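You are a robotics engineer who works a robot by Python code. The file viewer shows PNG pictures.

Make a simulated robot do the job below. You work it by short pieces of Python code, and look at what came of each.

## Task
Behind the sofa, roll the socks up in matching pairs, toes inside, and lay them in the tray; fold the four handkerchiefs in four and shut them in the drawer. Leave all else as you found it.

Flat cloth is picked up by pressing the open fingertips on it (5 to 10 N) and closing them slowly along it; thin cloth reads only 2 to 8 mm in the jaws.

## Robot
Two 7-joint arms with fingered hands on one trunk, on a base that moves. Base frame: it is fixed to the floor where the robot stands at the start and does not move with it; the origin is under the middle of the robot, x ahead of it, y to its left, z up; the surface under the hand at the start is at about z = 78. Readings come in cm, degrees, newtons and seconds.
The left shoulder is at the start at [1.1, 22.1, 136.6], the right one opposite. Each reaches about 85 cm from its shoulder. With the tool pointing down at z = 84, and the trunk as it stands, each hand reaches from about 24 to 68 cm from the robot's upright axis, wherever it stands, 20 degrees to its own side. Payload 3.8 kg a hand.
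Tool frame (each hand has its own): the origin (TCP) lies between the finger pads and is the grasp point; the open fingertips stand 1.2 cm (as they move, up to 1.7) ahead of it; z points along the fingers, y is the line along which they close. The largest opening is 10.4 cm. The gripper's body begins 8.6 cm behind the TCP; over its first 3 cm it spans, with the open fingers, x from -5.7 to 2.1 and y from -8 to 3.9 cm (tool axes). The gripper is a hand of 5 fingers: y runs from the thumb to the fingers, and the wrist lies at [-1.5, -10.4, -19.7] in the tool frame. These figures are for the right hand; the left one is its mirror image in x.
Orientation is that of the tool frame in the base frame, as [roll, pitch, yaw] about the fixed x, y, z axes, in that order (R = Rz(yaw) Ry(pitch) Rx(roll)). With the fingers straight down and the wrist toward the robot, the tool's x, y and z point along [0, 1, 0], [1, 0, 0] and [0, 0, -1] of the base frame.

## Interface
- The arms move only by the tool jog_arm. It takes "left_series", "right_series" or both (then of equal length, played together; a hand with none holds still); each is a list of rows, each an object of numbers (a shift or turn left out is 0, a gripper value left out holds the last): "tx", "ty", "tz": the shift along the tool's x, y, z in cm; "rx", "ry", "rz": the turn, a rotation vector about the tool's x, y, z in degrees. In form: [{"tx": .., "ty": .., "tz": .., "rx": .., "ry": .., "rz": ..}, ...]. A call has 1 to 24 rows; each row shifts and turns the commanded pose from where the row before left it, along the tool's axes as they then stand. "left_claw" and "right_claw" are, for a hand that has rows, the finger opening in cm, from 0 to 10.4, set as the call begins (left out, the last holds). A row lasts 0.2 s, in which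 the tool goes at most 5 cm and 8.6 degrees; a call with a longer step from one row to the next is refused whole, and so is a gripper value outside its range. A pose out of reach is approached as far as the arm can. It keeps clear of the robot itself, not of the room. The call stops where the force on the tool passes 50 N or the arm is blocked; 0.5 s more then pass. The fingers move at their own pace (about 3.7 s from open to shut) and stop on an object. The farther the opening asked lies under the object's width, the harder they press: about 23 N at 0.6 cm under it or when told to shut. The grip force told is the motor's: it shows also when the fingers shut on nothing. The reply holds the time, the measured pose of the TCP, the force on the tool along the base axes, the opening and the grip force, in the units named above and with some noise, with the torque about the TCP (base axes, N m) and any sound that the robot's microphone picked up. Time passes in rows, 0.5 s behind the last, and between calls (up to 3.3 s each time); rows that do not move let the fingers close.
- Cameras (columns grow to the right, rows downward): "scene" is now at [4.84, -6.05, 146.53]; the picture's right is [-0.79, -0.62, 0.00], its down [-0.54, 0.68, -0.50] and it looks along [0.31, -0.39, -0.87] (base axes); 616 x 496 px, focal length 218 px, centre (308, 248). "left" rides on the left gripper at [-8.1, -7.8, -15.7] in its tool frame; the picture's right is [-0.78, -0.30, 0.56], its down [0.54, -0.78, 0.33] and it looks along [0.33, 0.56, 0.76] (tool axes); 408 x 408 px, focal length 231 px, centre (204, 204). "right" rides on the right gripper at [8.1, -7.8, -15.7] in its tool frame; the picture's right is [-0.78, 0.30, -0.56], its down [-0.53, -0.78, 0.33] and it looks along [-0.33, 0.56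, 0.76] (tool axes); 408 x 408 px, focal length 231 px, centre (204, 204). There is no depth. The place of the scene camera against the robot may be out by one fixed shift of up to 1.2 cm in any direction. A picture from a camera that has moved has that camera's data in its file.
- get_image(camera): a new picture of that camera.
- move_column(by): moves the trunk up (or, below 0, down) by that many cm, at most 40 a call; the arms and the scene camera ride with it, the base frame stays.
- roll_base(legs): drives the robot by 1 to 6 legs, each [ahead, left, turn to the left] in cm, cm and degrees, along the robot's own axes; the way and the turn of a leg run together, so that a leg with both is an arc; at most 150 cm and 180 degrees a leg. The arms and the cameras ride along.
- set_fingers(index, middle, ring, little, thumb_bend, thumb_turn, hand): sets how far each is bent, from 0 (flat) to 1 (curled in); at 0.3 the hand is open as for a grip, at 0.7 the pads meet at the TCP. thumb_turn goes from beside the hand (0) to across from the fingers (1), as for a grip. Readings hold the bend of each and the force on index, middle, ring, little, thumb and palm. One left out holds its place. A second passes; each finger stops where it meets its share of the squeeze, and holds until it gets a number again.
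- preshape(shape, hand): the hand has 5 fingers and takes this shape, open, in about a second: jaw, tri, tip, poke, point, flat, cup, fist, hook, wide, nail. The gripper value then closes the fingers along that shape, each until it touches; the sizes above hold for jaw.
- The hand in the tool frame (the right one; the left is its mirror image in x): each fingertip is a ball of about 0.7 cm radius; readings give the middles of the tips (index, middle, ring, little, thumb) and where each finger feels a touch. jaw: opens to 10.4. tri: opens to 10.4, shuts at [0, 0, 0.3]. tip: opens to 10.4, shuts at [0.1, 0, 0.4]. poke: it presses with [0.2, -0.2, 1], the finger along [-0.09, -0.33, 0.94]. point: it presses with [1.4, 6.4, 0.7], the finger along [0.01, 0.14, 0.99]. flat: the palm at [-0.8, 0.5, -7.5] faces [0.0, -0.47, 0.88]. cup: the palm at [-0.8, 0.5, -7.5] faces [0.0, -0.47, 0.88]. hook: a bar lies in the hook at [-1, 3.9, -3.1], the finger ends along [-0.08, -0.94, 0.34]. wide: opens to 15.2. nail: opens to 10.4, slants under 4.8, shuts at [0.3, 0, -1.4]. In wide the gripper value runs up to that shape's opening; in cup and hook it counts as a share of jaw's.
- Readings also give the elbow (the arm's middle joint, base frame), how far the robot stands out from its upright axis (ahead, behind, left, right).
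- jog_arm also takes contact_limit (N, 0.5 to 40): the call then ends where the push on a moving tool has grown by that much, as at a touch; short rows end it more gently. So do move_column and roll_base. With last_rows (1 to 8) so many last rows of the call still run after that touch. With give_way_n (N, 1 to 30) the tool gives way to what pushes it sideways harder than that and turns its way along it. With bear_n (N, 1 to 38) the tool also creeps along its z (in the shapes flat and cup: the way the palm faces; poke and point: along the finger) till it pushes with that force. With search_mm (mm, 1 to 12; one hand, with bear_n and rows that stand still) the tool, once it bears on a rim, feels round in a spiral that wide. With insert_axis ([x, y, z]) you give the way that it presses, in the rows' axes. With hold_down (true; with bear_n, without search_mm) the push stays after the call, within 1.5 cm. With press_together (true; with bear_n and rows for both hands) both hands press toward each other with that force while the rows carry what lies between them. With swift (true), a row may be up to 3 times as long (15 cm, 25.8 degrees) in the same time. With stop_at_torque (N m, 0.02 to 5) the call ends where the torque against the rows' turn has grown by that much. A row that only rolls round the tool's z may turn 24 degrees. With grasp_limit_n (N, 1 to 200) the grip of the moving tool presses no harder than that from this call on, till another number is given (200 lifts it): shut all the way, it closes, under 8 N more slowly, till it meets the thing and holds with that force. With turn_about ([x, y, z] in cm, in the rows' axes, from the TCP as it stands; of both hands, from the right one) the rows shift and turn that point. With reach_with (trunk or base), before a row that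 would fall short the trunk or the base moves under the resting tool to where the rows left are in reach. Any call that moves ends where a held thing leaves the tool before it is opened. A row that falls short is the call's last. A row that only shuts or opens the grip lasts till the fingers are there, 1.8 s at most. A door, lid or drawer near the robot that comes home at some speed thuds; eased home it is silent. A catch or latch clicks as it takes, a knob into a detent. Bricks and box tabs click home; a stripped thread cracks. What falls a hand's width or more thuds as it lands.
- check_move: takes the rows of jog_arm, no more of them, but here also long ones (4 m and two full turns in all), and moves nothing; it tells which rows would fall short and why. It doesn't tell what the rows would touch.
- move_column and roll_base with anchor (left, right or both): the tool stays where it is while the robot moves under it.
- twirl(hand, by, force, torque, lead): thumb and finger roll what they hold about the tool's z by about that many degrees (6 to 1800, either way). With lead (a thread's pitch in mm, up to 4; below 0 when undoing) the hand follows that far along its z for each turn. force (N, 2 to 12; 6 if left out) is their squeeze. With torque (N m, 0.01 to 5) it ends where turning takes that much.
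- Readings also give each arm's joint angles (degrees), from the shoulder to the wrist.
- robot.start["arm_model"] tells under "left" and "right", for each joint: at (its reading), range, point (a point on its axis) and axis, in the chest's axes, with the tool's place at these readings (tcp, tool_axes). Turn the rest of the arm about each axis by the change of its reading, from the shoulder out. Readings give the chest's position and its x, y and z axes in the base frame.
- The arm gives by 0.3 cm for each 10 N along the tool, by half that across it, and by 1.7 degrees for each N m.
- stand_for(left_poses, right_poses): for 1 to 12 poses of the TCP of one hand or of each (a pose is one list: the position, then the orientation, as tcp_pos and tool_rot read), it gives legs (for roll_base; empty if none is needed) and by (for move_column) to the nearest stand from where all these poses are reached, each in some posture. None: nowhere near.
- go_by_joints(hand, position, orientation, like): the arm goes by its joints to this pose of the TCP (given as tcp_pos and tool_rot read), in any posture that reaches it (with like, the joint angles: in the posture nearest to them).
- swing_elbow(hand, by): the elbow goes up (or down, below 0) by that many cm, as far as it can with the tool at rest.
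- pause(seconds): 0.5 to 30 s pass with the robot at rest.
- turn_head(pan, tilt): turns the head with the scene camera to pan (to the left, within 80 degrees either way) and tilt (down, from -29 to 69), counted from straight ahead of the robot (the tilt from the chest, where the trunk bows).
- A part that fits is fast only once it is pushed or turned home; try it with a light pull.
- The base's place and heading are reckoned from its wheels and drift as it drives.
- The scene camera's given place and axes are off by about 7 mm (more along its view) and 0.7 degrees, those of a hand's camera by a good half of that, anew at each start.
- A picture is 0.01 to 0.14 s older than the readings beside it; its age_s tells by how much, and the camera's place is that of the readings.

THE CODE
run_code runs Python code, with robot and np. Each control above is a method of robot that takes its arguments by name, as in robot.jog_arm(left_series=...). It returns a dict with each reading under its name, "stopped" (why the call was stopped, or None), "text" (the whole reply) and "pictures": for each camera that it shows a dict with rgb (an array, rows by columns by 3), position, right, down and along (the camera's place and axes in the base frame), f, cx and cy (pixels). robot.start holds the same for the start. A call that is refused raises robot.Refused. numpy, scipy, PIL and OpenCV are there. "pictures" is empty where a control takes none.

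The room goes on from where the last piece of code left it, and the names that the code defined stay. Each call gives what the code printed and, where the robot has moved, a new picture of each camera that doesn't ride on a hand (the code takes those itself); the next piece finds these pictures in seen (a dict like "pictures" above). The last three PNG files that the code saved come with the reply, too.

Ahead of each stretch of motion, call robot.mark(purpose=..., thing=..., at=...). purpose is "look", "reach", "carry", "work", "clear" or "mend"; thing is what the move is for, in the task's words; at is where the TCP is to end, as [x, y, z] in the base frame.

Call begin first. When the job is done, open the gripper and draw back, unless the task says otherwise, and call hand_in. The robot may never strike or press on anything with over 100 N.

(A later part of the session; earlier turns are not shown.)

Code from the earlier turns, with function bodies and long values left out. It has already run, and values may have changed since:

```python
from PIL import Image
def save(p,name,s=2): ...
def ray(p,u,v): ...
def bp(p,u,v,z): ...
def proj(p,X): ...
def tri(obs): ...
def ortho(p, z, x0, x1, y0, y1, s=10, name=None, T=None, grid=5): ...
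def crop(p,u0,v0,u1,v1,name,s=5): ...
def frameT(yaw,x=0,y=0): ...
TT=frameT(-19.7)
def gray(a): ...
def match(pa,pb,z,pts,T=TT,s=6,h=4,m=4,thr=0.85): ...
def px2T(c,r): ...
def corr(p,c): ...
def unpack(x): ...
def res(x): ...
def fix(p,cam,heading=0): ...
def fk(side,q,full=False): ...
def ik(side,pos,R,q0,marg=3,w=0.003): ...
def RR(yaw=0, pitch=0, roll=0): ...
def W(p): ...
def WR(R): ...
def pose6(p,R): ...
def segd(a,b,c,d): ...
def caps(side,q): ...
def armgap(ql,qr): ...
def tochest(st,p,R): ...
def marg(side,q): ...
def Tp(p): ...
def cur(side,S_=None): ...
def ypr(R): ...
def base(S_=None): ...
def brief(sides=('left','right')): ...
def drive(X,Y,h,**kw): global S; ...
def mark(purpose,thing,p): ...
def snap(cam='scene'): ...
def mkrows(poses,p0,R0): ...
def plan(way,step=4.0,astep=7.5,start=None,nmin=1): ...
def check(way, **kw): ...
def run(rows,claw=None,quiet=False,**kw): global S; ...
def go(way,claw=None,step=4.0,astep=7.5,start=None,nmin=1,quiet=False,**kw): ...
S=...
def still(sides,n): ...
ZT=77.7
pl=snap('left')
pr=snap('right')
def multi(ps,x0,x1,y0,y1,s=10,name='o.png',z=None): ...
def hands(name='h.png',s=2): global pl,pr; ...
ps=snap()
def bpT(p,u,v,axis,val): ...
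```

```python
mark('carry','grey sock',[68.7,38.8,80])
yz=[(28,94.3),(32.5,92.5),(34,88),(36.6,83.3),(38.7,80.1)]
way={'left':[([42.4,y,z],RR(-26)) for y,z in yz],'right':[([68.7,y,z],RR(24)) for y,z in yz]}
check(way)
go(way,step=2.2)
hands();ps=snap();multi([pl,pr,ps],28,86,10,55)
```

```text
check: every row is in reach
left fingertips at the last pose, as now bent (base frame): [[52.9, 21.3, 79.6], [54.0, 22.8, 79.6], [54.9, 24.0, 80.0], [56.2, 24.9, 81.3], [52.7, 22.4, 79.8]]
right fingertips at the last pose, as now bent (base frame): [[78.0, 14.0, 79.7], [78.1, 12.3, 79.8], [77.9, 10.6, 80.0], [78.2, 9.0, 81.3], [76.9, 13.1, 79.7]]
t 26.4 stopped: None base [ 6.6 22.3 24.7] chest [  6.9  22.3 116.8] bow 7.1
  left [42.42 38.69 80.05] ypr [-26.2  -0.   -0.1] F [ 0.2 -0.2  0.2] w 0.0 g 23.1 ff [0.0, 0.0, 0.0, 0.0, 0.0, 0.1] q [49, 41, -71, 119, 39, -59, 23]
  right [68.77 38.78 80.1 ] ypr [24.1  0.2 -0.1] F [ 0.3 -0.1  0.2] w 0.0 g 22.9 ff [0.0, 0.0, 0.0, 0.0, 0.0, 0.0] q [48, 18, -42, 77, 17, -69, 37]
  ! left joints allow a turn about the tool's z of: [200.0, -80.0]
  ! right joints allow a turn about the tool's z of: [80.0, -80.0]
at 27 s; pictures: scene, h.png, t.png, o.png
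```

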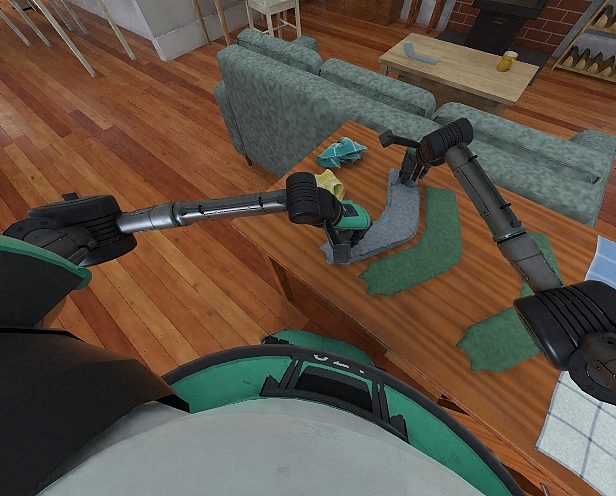

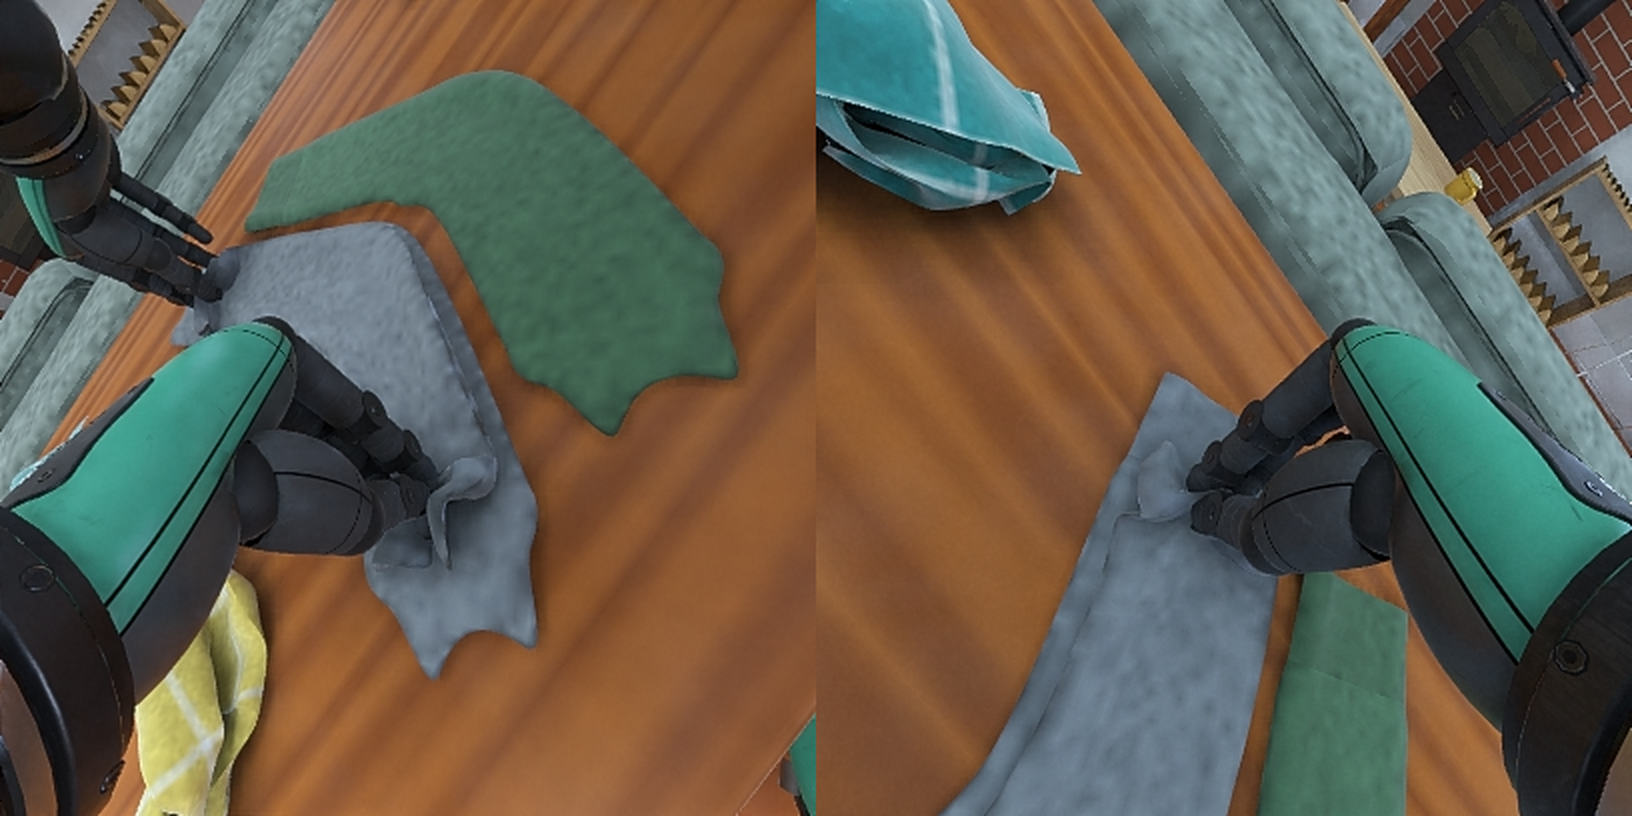

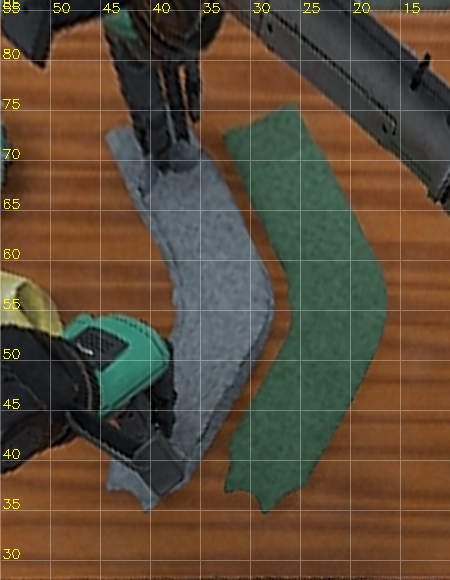

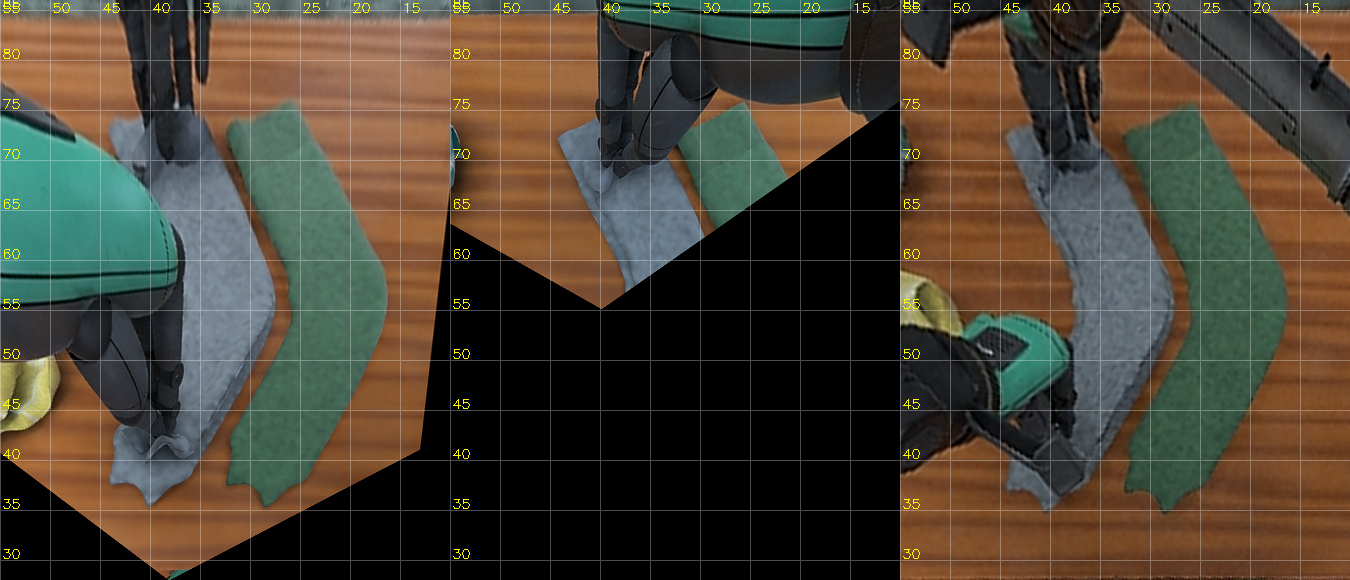

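```python
def multi(ps,x0,x1,y0,y1,s=10,name='o.png',z=None,grid=5):
    ims=[]
    for q in ps:
        ortho(q,ZT+0.2 if z is None else z,x0,x1,y0,y1,s=s,T=TT,name='/tmp/t.bmp',grid=grid);ims.append(np.array(Image.open('/tmp/t.bmp')))
    Image.fromarray(np.hstack(ims)).save(name)
mark('clear','grey sock',[70.8,39.7,85])
go({'left':[([41.8,39.0,79.6],RR(-26)),([40.3,39.6,79.6],RR(-26))],'right':[([69.3,39.1,79.6],RR(24)),([70.8,39.7,79.6],RR(24))]},claw={'left':4.4,'right':4.4},nmin=8)
hands('h0.png')
go({'left':[([40.2,39.0,84],RR(-26))],'right':[([70.9,39,84],RR(24))]},step=2.5)
hands();ps=snap();multi([pl,pr,ps],28,86,10,55)
```

```text
t 29.0 stopped: None base [ 6.6 22.3 24.7] chest [  6.9  22.3 116.8] bow 7.1
  left [40.32 39.62 79.62] ypr [-26.2   0.    0. ] F [0.3 0.2 0.2] w 4.45 g 0.0 ff [0.1, 0.1, 0.0, 0.0, 0.1, 0.0] q [47, 45, -70, 123, 38, -58, 23]
  right [70.8  39.73 79.61] ypr [23.7 -0.   0.4] F [-0.2 -0.4 -0.2] w 4.3 g 0.0 ff [0.0, 0.0, 0.1, 0.1, 0.0, 0.0] q [52, 15, -41, 69, 17, -66, 35]
  ! left joints allow a turn about the tool's z of: [200.0, -80.0]
  ! right joints allow a turn about the tool's z of: [60.0, -70.0]
t 30.0 stopped: None base [ 6.6 22.3 24.7] chest [  6.9  22.3 116.7] bow 7.1
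  left [40.12 38.94 83.99] ypr [-25.7   0.1  -0.1] F [ 0.   0.  -0.2] w 4.43 g 0.1 ff [0.0, 0.1, 0.0, 0.1, 0.0, 0.0] q [52, 46, -69, 128, 42, -64, 26]
  right [70.95 38.96 84.03] ypr [24.2  0.1 -0.2] F [0.3 0.  0.1] w 4.3 g 0.1 ff [0.1, 0.0, 0.0, 0.0, 0.0, 0.1] q [53, 17, -40, 75, 19, -72, 34]
  ! left joints allow a turn about the tool's z of: [200.0, -70.0]
  ! right joints allow a turn about the tool's z of: [70.0, -80.0]
at 30 s; pictures: scene, h0.png, h.png, o.png
```

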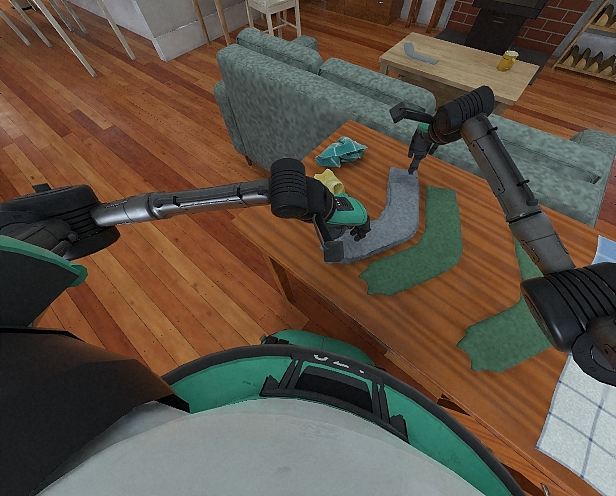

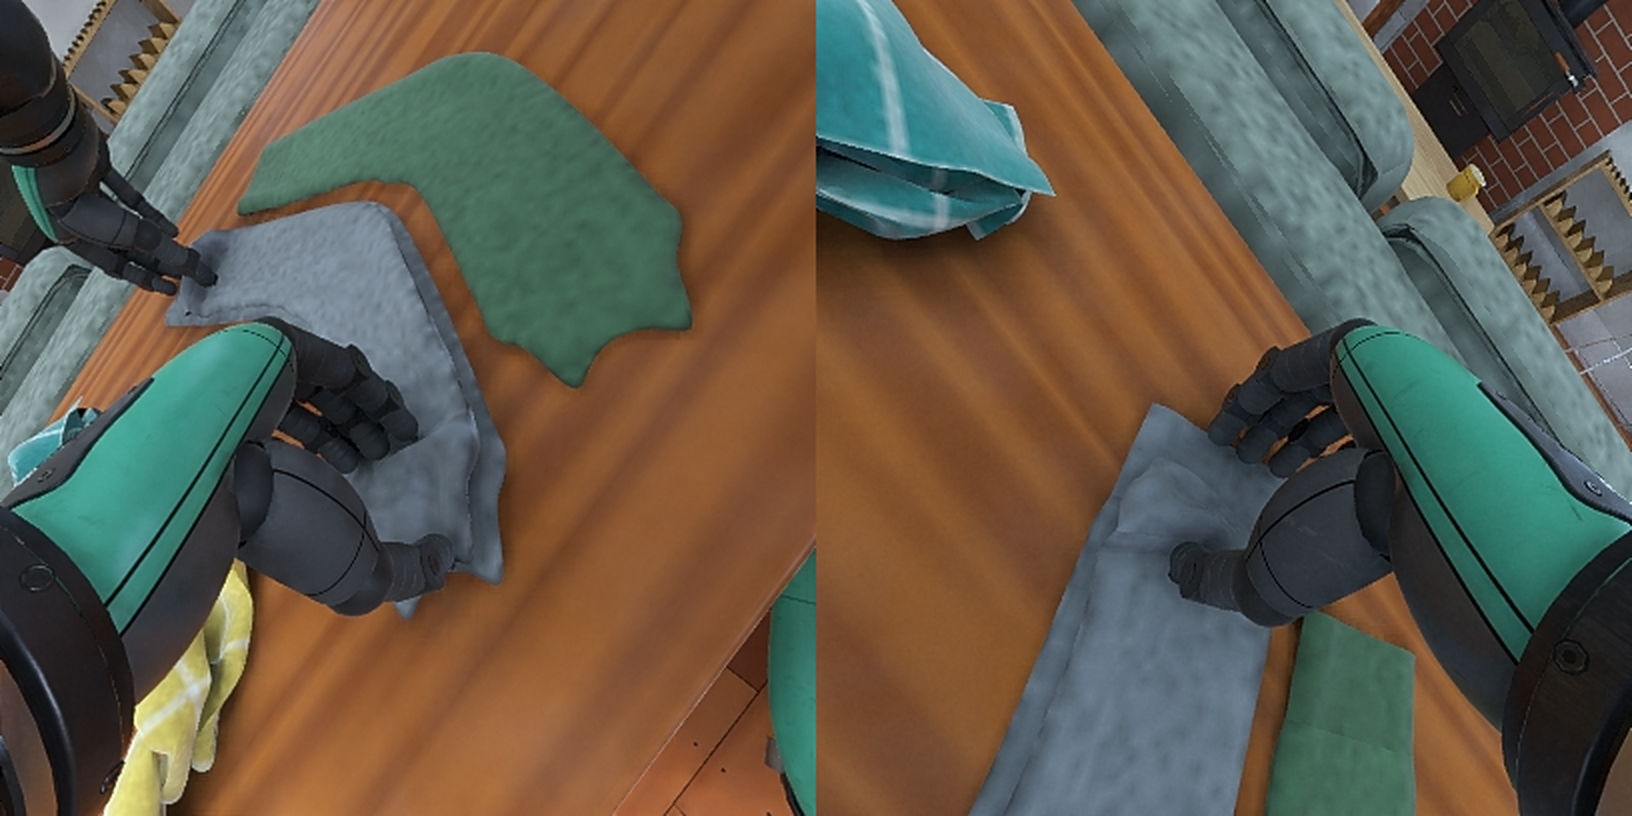

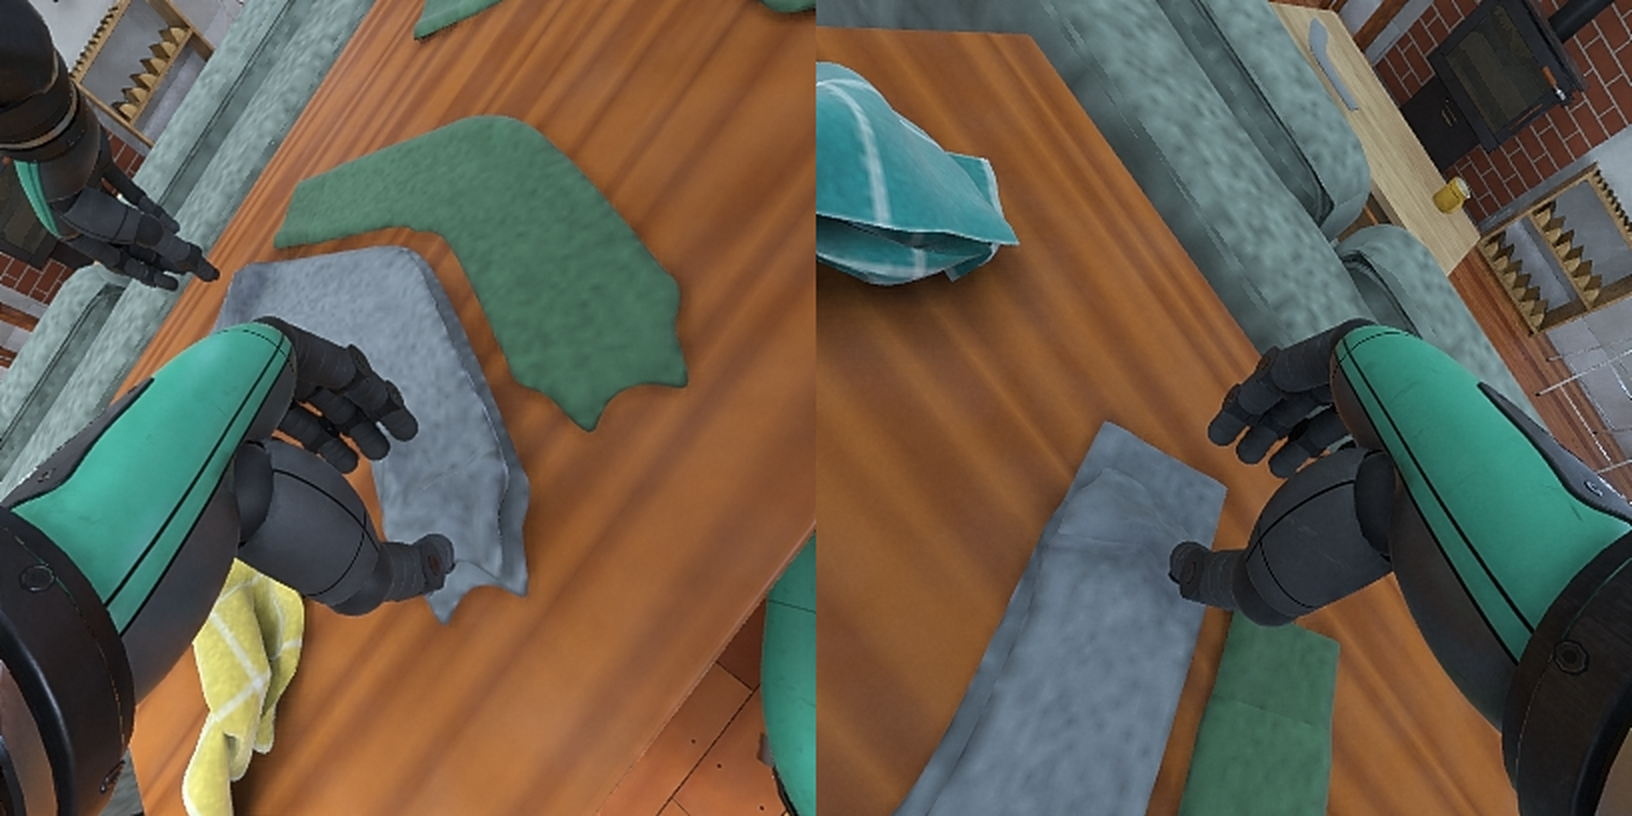

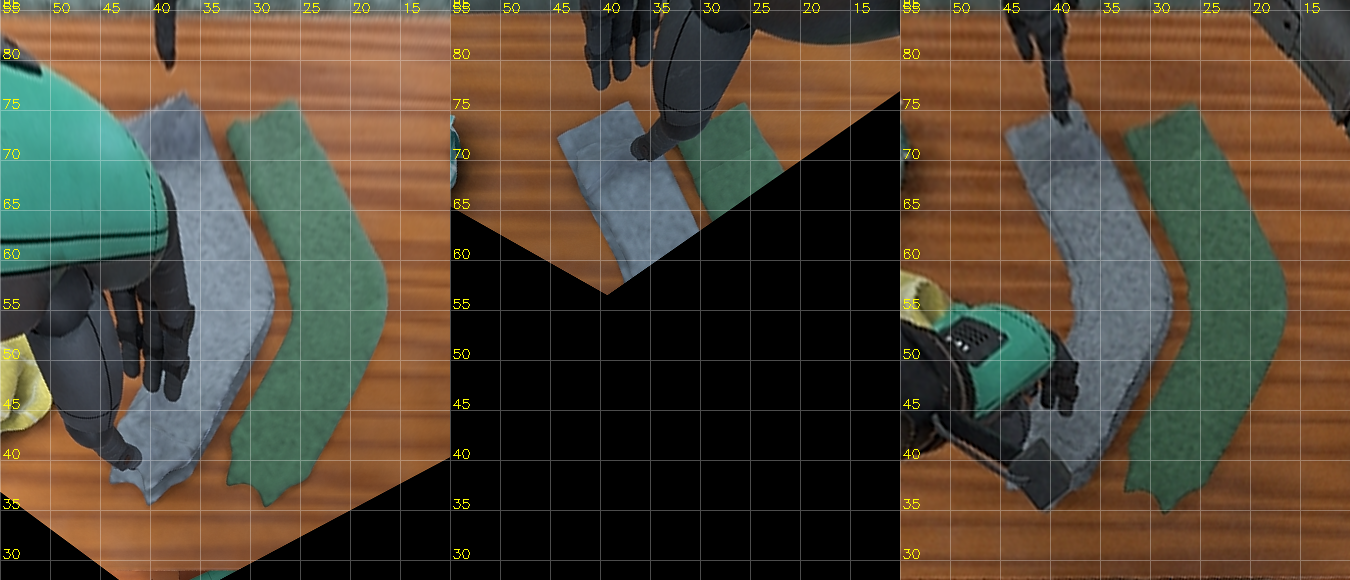

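```python
def chestT():
    return Tp(S['chest position']),TT[:3,:3].T@np.array(S['chest axes']).T
def ikT(side,p,R,q0=None):
    c,Rc=chestT()
    return ik(side,Rc.T@(np.array(p,float)-c),Rc.T@R,np.array(S[side+'_joint angles'] if q0 is None else q0,float))
def armT(side,q):
    c,Rc=chestT();return fk(side,q,True)[2]@Rc.T+c
for side in ('left','right'):
  for p,yaw in [([42,39,80],-26),([48,36,80],-26),([48,36,80],0),([55,33,80],0),([55,33,80],24),([62,36,80],24)]:
    o=[];q=None
    for pit in (0,20,35,45):
        q,e=ikT(side,p,RR(yaw,pit),q);o.append((pit,round(float(e),1),round(marg(side,q))))
    q=None
    for pit in (0,-30,-50,-65,-80,-95):
        q,e=ikT(side,p,RR(yaw,pit),q);o.append((pit,round(float(e),1),round(marg(side,q))))
    print(side,p,yaw,o)
```

```text
left [42, 39, 80] -26 [(0, 0.0, 24), (20, 0.0, 19), (35, 0.0, 22), (45, 0.0, 27), (0, 0.0, 24), (-30, 0.0, 26), (-50, 0.0, 12), (-65, 0.0, 4), (-80, 0.6, 3), (-95, 4.1, 3)]
left [48, 36, 80] -26 [(0, 0.0, 37), (20, 0.0, 30), (35, 0.0, 32), (45, 0.0, 35), (0, 0.0, 37), (-30, 0.0, 27), (-50, 0.0, 15), (-65, 1.3, 3), (-80, 4.8, 3), (-95, 8.1, 3)]
left [48, 36, 80] 0 [(0, 0.0, 34), (20, 0.0, 27), (35, 0.0, 28), (45, 0.0, 32), (0, 0.0, 34), (-30, 0.0, 21), (-50, 0.0, 11), (-65, 0.8, 3), (-80, 4.2, 3), (-95, 7.5, 3)]
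left [55, 33, 80] 0 [(0, 0.0, 35), (20, 0.0, 42), (35, 0.0, 42), (45, 0.0, 45), (0, 0.0, 35), (-30, 0.0, 16), (-50, 1.8, 3), (-65, 5.2, 3), (-80, 8.7, 3), (-95, 12.0, 3)]
left [55, 33, 80] 24 [(0, 0.0, 28), (20, 0.0, 31), (35, 0.0, 31), (45, 0.0, 29), (0, 0.0, 28), (-30, 0.0, 16), (-50, 0.6, 3), (-65, 3.7, 3), (-80, 6.7, 4), (-95, 9.7, 6)]
left [62, 36, 80] 24 [(0, 0.0, 22), (20, 0.0, 27), (35, 0.0, 28), (45, 0.0, 27), (0, 0.0, 22), (-30, 0.5, 3), (-50, 4.5, 3), (-65, 7.7, 4), (-80, 10.9, 6), (-95, 13.9, 8)]
right [42, 39, 80] -26 [(0, 0.0, 3), (20, 0.0, 3), (35, 0.0, 3), (45, 0.0, 3), (0, 0.0, 3), (-30, 0.8, 3), (-50, 2.6, 3), (-65, 0.0, 3), (-80, 0.0, 3), (-95, 0.0, 3)]
right [48, 36, 80] -26 [(0, 0.0, 3), (20, 0.0, 3), (35, 0.0, 3), (45, 1.2, 3), (0, 0.0, 3), (-30, 0.0, 20), (-50, 0.0, 26), (-65, 0.0, 27), (-80, 0.0, 24), (-95, 0.0, 17)]
right [48, 36, 80] 0 [(0, 0.0, 11), (20, 0.0, 14), (35, 0.0, 14), (45, 0.0, 13), (0, 0.0, 11), (-30, 0.0, 3), (-50, 0.0, 3), (-65, 0.0, 3), (-80, 0.0, 3), (-95, 1.0, 3)]
right [55, 33, 80] 0 [(0, 0.0, 18), (20, 0.0, 23), (35, 0.0, 25), (45, 0.0, 24), (0, 0.0, 18), (-30, 0.0, 7), (-50, 0.0, 3), (-65, 0.0, 3), (-80, 0.9, 6), (-95, 3.8, 3)]
right [55, 33, 80] 24 [(0, 0.0, 30), (20, 0.0, 24), (35, 0.0, 26), (45, 0.0, 30), (0, 0.0, 30), (-30, 0.0, 13), (-50, 0.0, 4), (-65, 0.0, 3), (-80, 2.7, 4), (-95, 6.0, 3)]
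right [62, 36, 80] 24 [(0, 0.0, 38), (20, 0.0, 38), (35, 0.0, 39), (45, 0.0, 42), (0, 0.0, 38), (-30, 0.0, 20), (-50, 0.4, 10), (-65, 3.8, 9), (-80, 7.3, 9), (-95, 10.7, 8)]
at 30 s; pictures: none, as the robot has not moved
```

```python
mark('reach','grey socks',[40.6,39.8,79.1])
go({'left':[([40.6,39.8,79.6],RR(-26))],'right':[([66,18,88],RR(24))]},claw={'left':3.2},step=4)
run(still(['left'],3),bear_n=6,quiet=True)
mark('work','grey socks',[40.6,39.8,79.1])
run(still(['left'],5),claw={'left':0},bear_n=6)
hands()
```

```text
t 32.3 stopped: None base [ 6.6 22.3 24.7] chest [  6.9  22.3 116.7] bow 7.2
  left [40.64 39.69 79.66] ypr [-26.   -0.2   0.1] F [0.1 0.3 0.1] w 3.29 g 0.1 ff [0.0, 0.0, 0.0, 0.0, 0.0, 0.0] q [48, 45, -71, 123, 39, -58, 24]
  right [65.95 18.07 88.04] ypr [23.9 -0.1 -0.3] F [ 0.3 -0.2 -0.2] w 4.3 g 0.1 ff [0.0, 0.0, 0.1, 0.0, 0.0, 0.0] q [27, 52, -19, 114, 38, -76, 32]
  ! left joints allow a turn about the tool's z of: [200.0, -80.0]
  ! right joints allow a turn about the tool's z of: [60.0, -190.0]
t 36.7 stopped: None base [ 6.6 22.3 24.7] chest [  6.9  22.3 116.7] bow 7.1
  left [40.68 39.67 79.42] ypr [-26.1   0.    0.1] F [ 0.5 -0.3  6.1] w 0.0 g 23.5 ff [0.0, 0.0, 0.0, 0.0, 0.0, 0.0] q [48, 45, -71, 122, 38, -58, 24]
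  ! left joints allow a turn about the tool's z of: [200.0, -80.0]
at 37 s; pictures: scene, h.png
```

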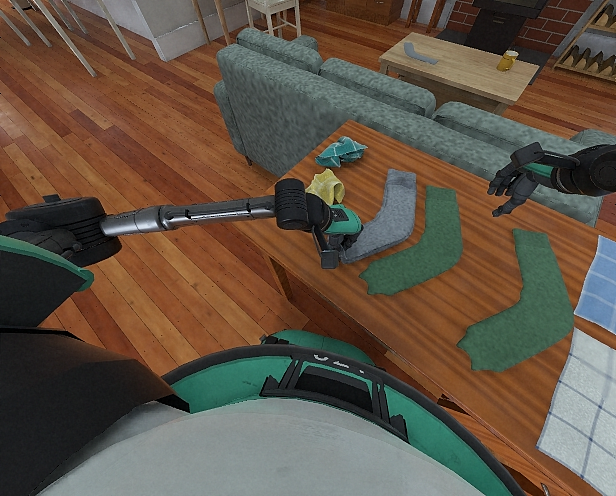

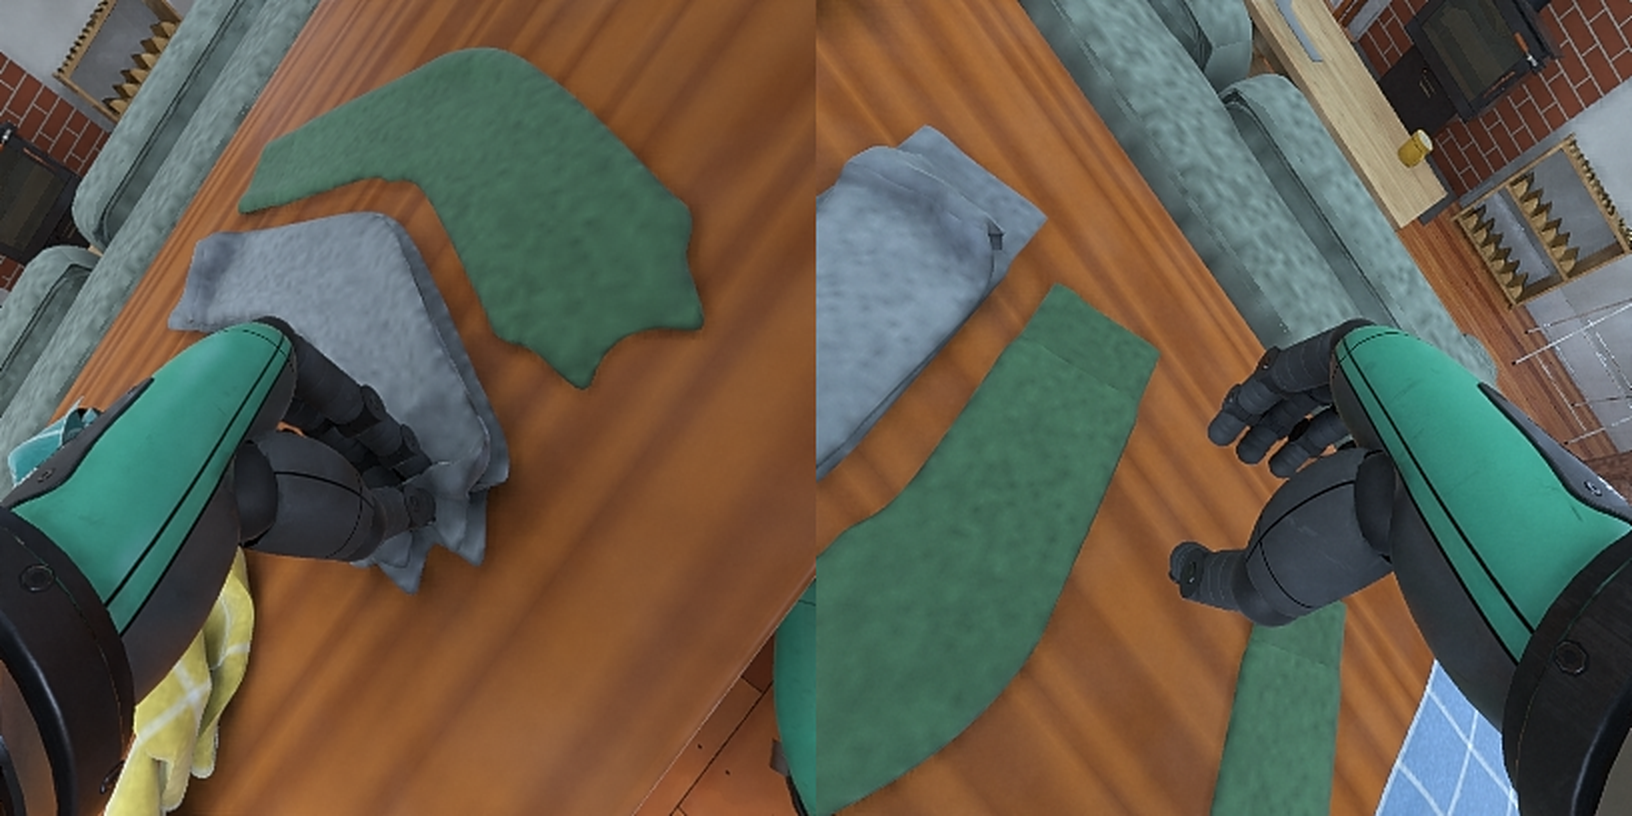

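```python
def along(p0,yaw,s,z,t=0):
    a=np.radians(yaw);return [p0[0]+s*np.cos(a)-t*np.sin(a),p0[1]+s*np.sin(a)+t*np.cos(a),z]
p0=[40.65,39.7]
way={'left':[(along(p0,-26,0.5,82),RR(-26,-12)),(along(p0,-26,2.2,83),RR(-26,-35)),(along(p0,-26,4,81.8),RR(-26,-55))]}
check(way)
mark('work','grey socks',way['left'][-1][0])
go(way,step=2,astep=6)
hands();ps=snap();crop(ps,270,130,480,300,'s.png',5)
```

```text
check: every row is in reach
left fingertips at the last pose, as now bent (base frame): [[53.9, 20.5, 80.6], [55.2, 21.8, 80.8], [56.3, 23.0, 81.5], [58.3, 23.1, 81.9], [53.9, 21.6, 81.9]]
t 39.3 stopped: None base [ 6.6 22.3 24.7] chest [  7.   22.2 116.7] bow 7.1
  left [44.29 37.99 81.46] ypr [-26.4 -55.6  -0.4] F [ 0.6 -0.1  0.6] w 0.0 g 23.0 ff [0.0, 0.1, 0.1, 0.0, 0.0, 0.0] q [73, 0, -82, 63, 69, -104, 12]
  ! left joints allow a turn about the tool's z of: [50.0, -70.0]
at 42 s; pictures: scene, h.png, s.png
```

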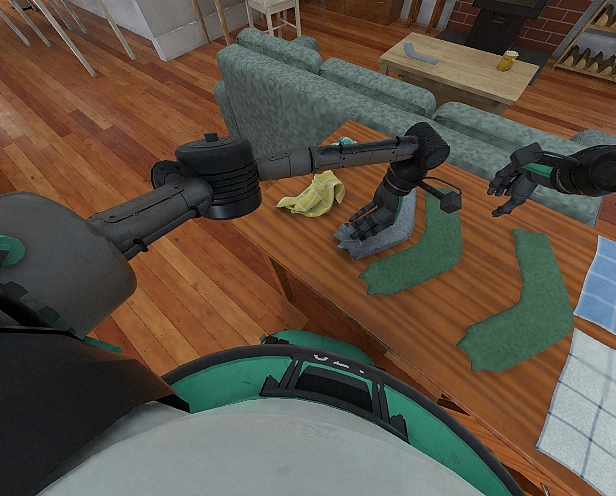

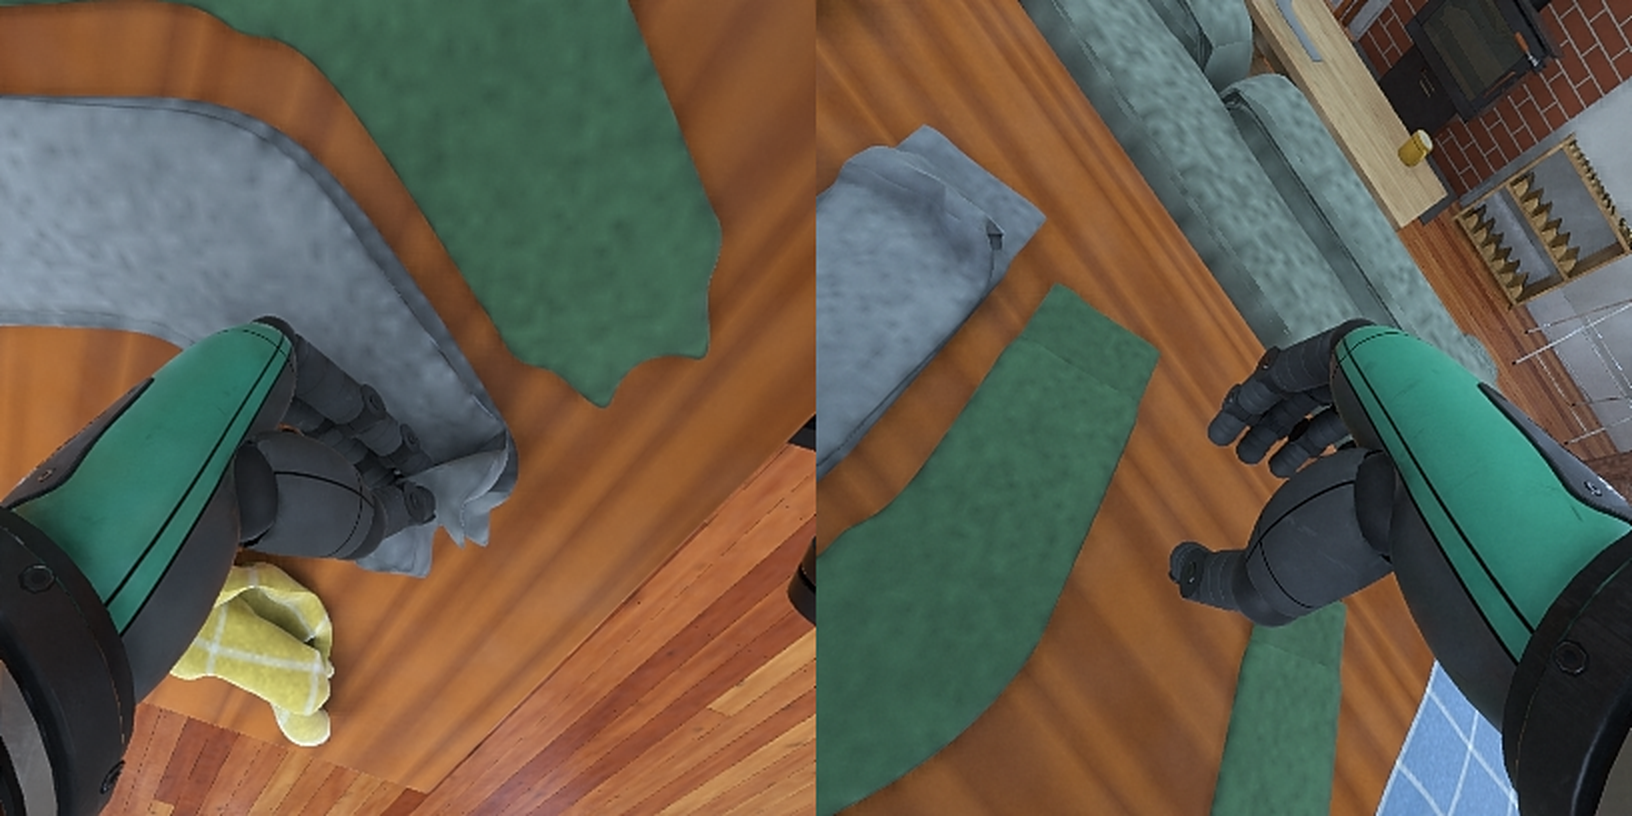

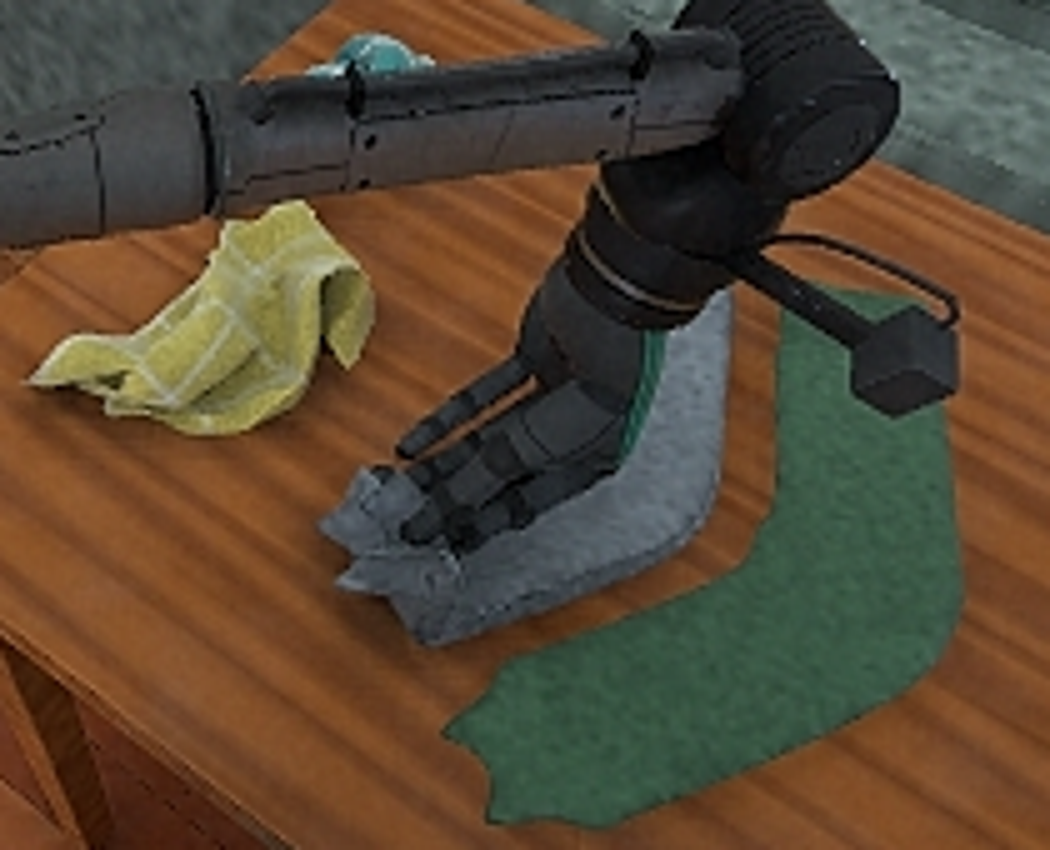

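```python
mark('work','grey socks',along(p0,-26,6.3,81.1))
go({'left':[(along(p0,-26,6.3,81.1),RR(-26,-52))]},step=1.5,quiet=True)
mark('clear','grey socks',along(p0,-26,8,85))
run(still(['left'],2),claw={'left':2.6},quiet=True)
hands('h0.png')
go({'left':[(along(p0,-26,8.5,83),RR(-26,-45)),(along(p0,-26,6,86),RR(-26,-15))]},claw={'left':4},step=2,astep=7)
hands();ps=snap();crop(ps,270,130,480,300,'s.png',5)
```

```text
t 46.9 stopped: None base [ 6.6 22.3 24.7] chest [  7.   22.3 116.6] bow 7.2
  left [46.11 37.11 85.9 ] ypr [-25.9 -14.9   0.1] F [0.3 0.3 0.1] w 4.07 g 0.0 ff [0.1, 0.0, 0.0, 0.1, 0.0, 0.0] q [72, 27, -77, 106, 59, -77, 25]
  ! left joints allow a turn about the tool's z of: [130.0, -150.0]
at 47 s; pictures: scene, h0.png, h.png, s.png
```

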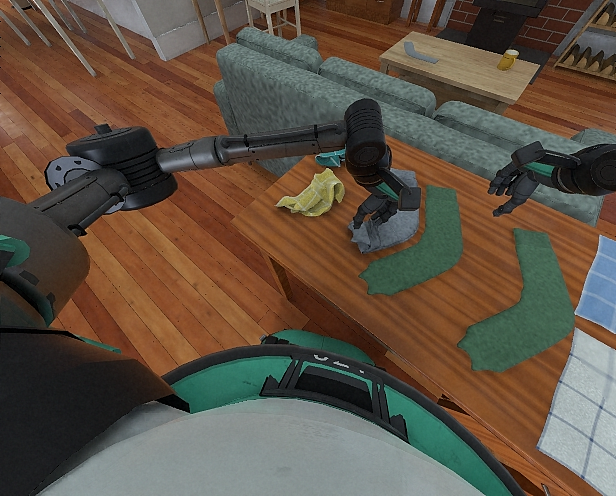

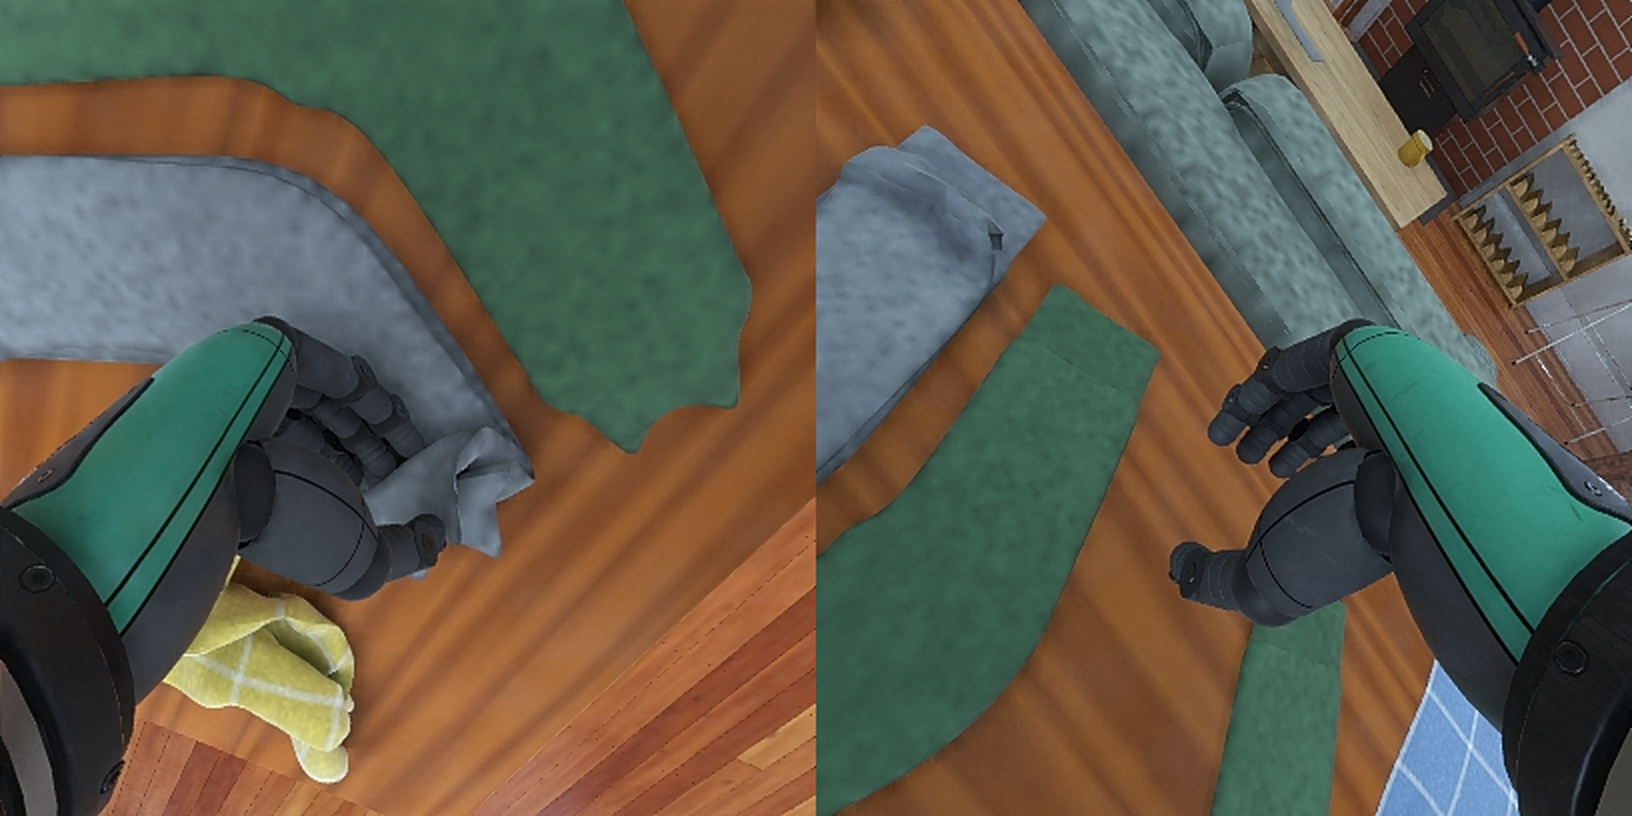

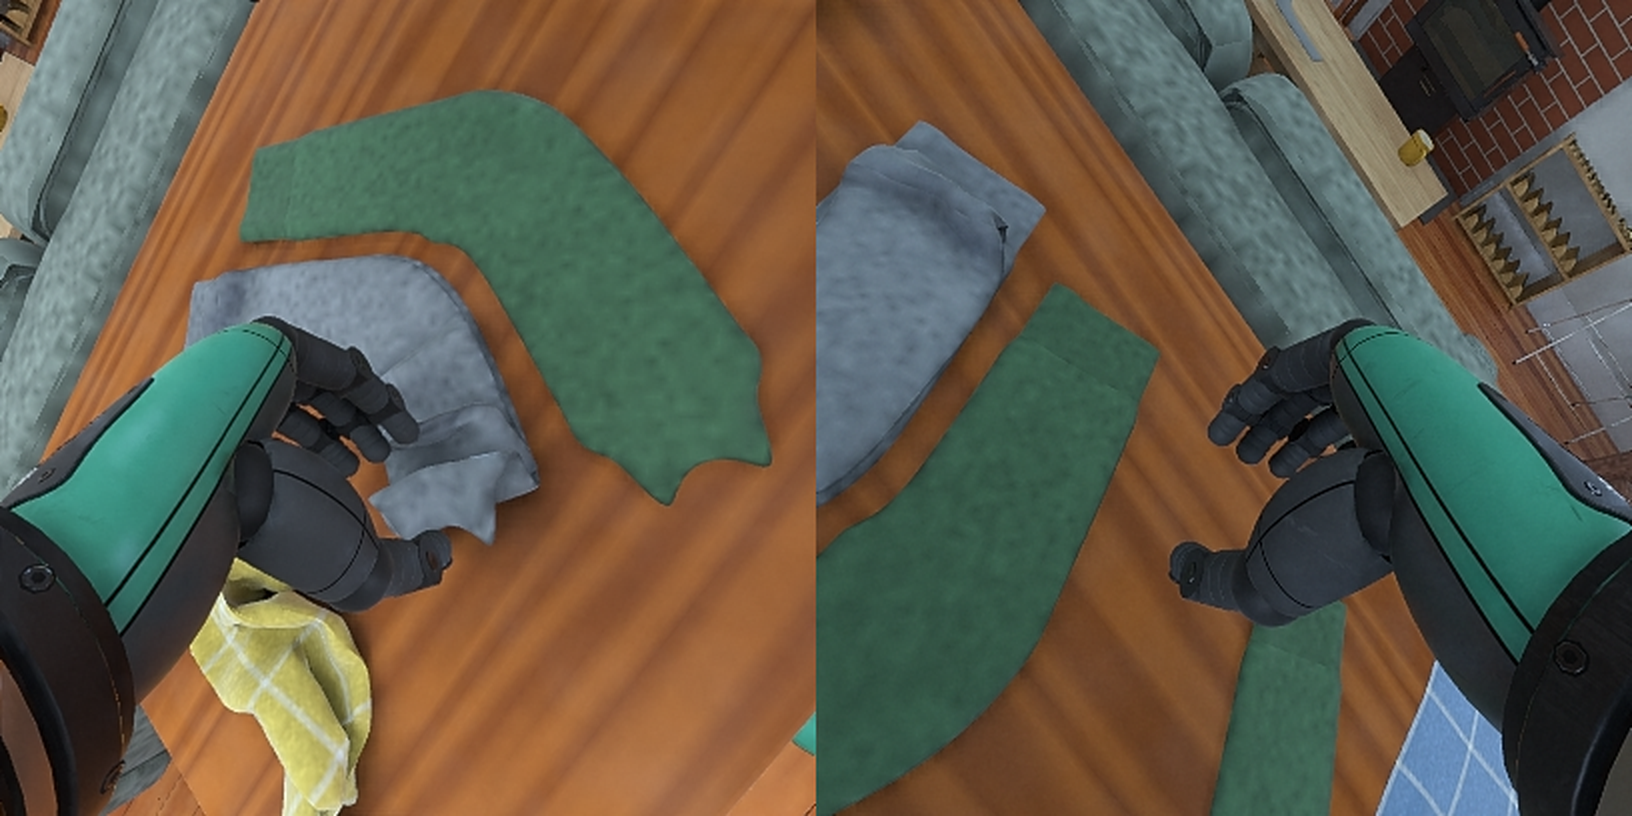

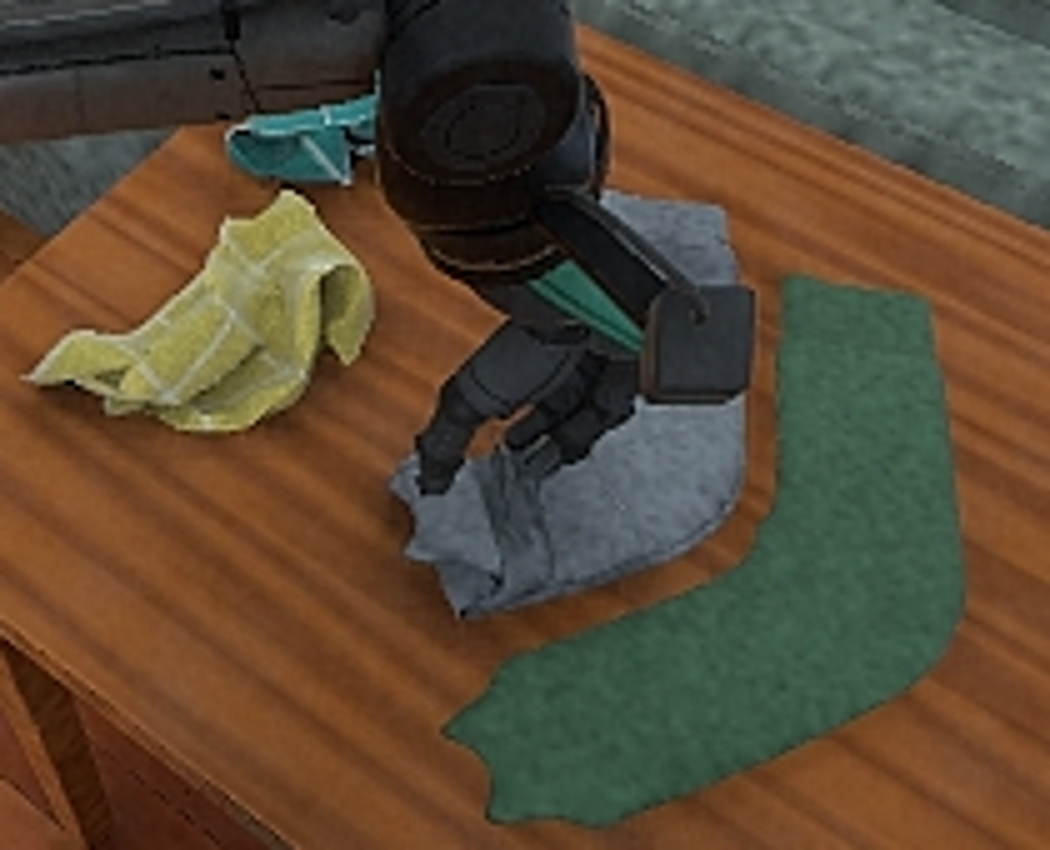

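```python
crop(pl,160,160,300,300,'a.png',7)
multi([pl,ps],35,65,20,50,s=22,z=78.8)
```

```text
at 47 s; pictures: a.png, o.png
```

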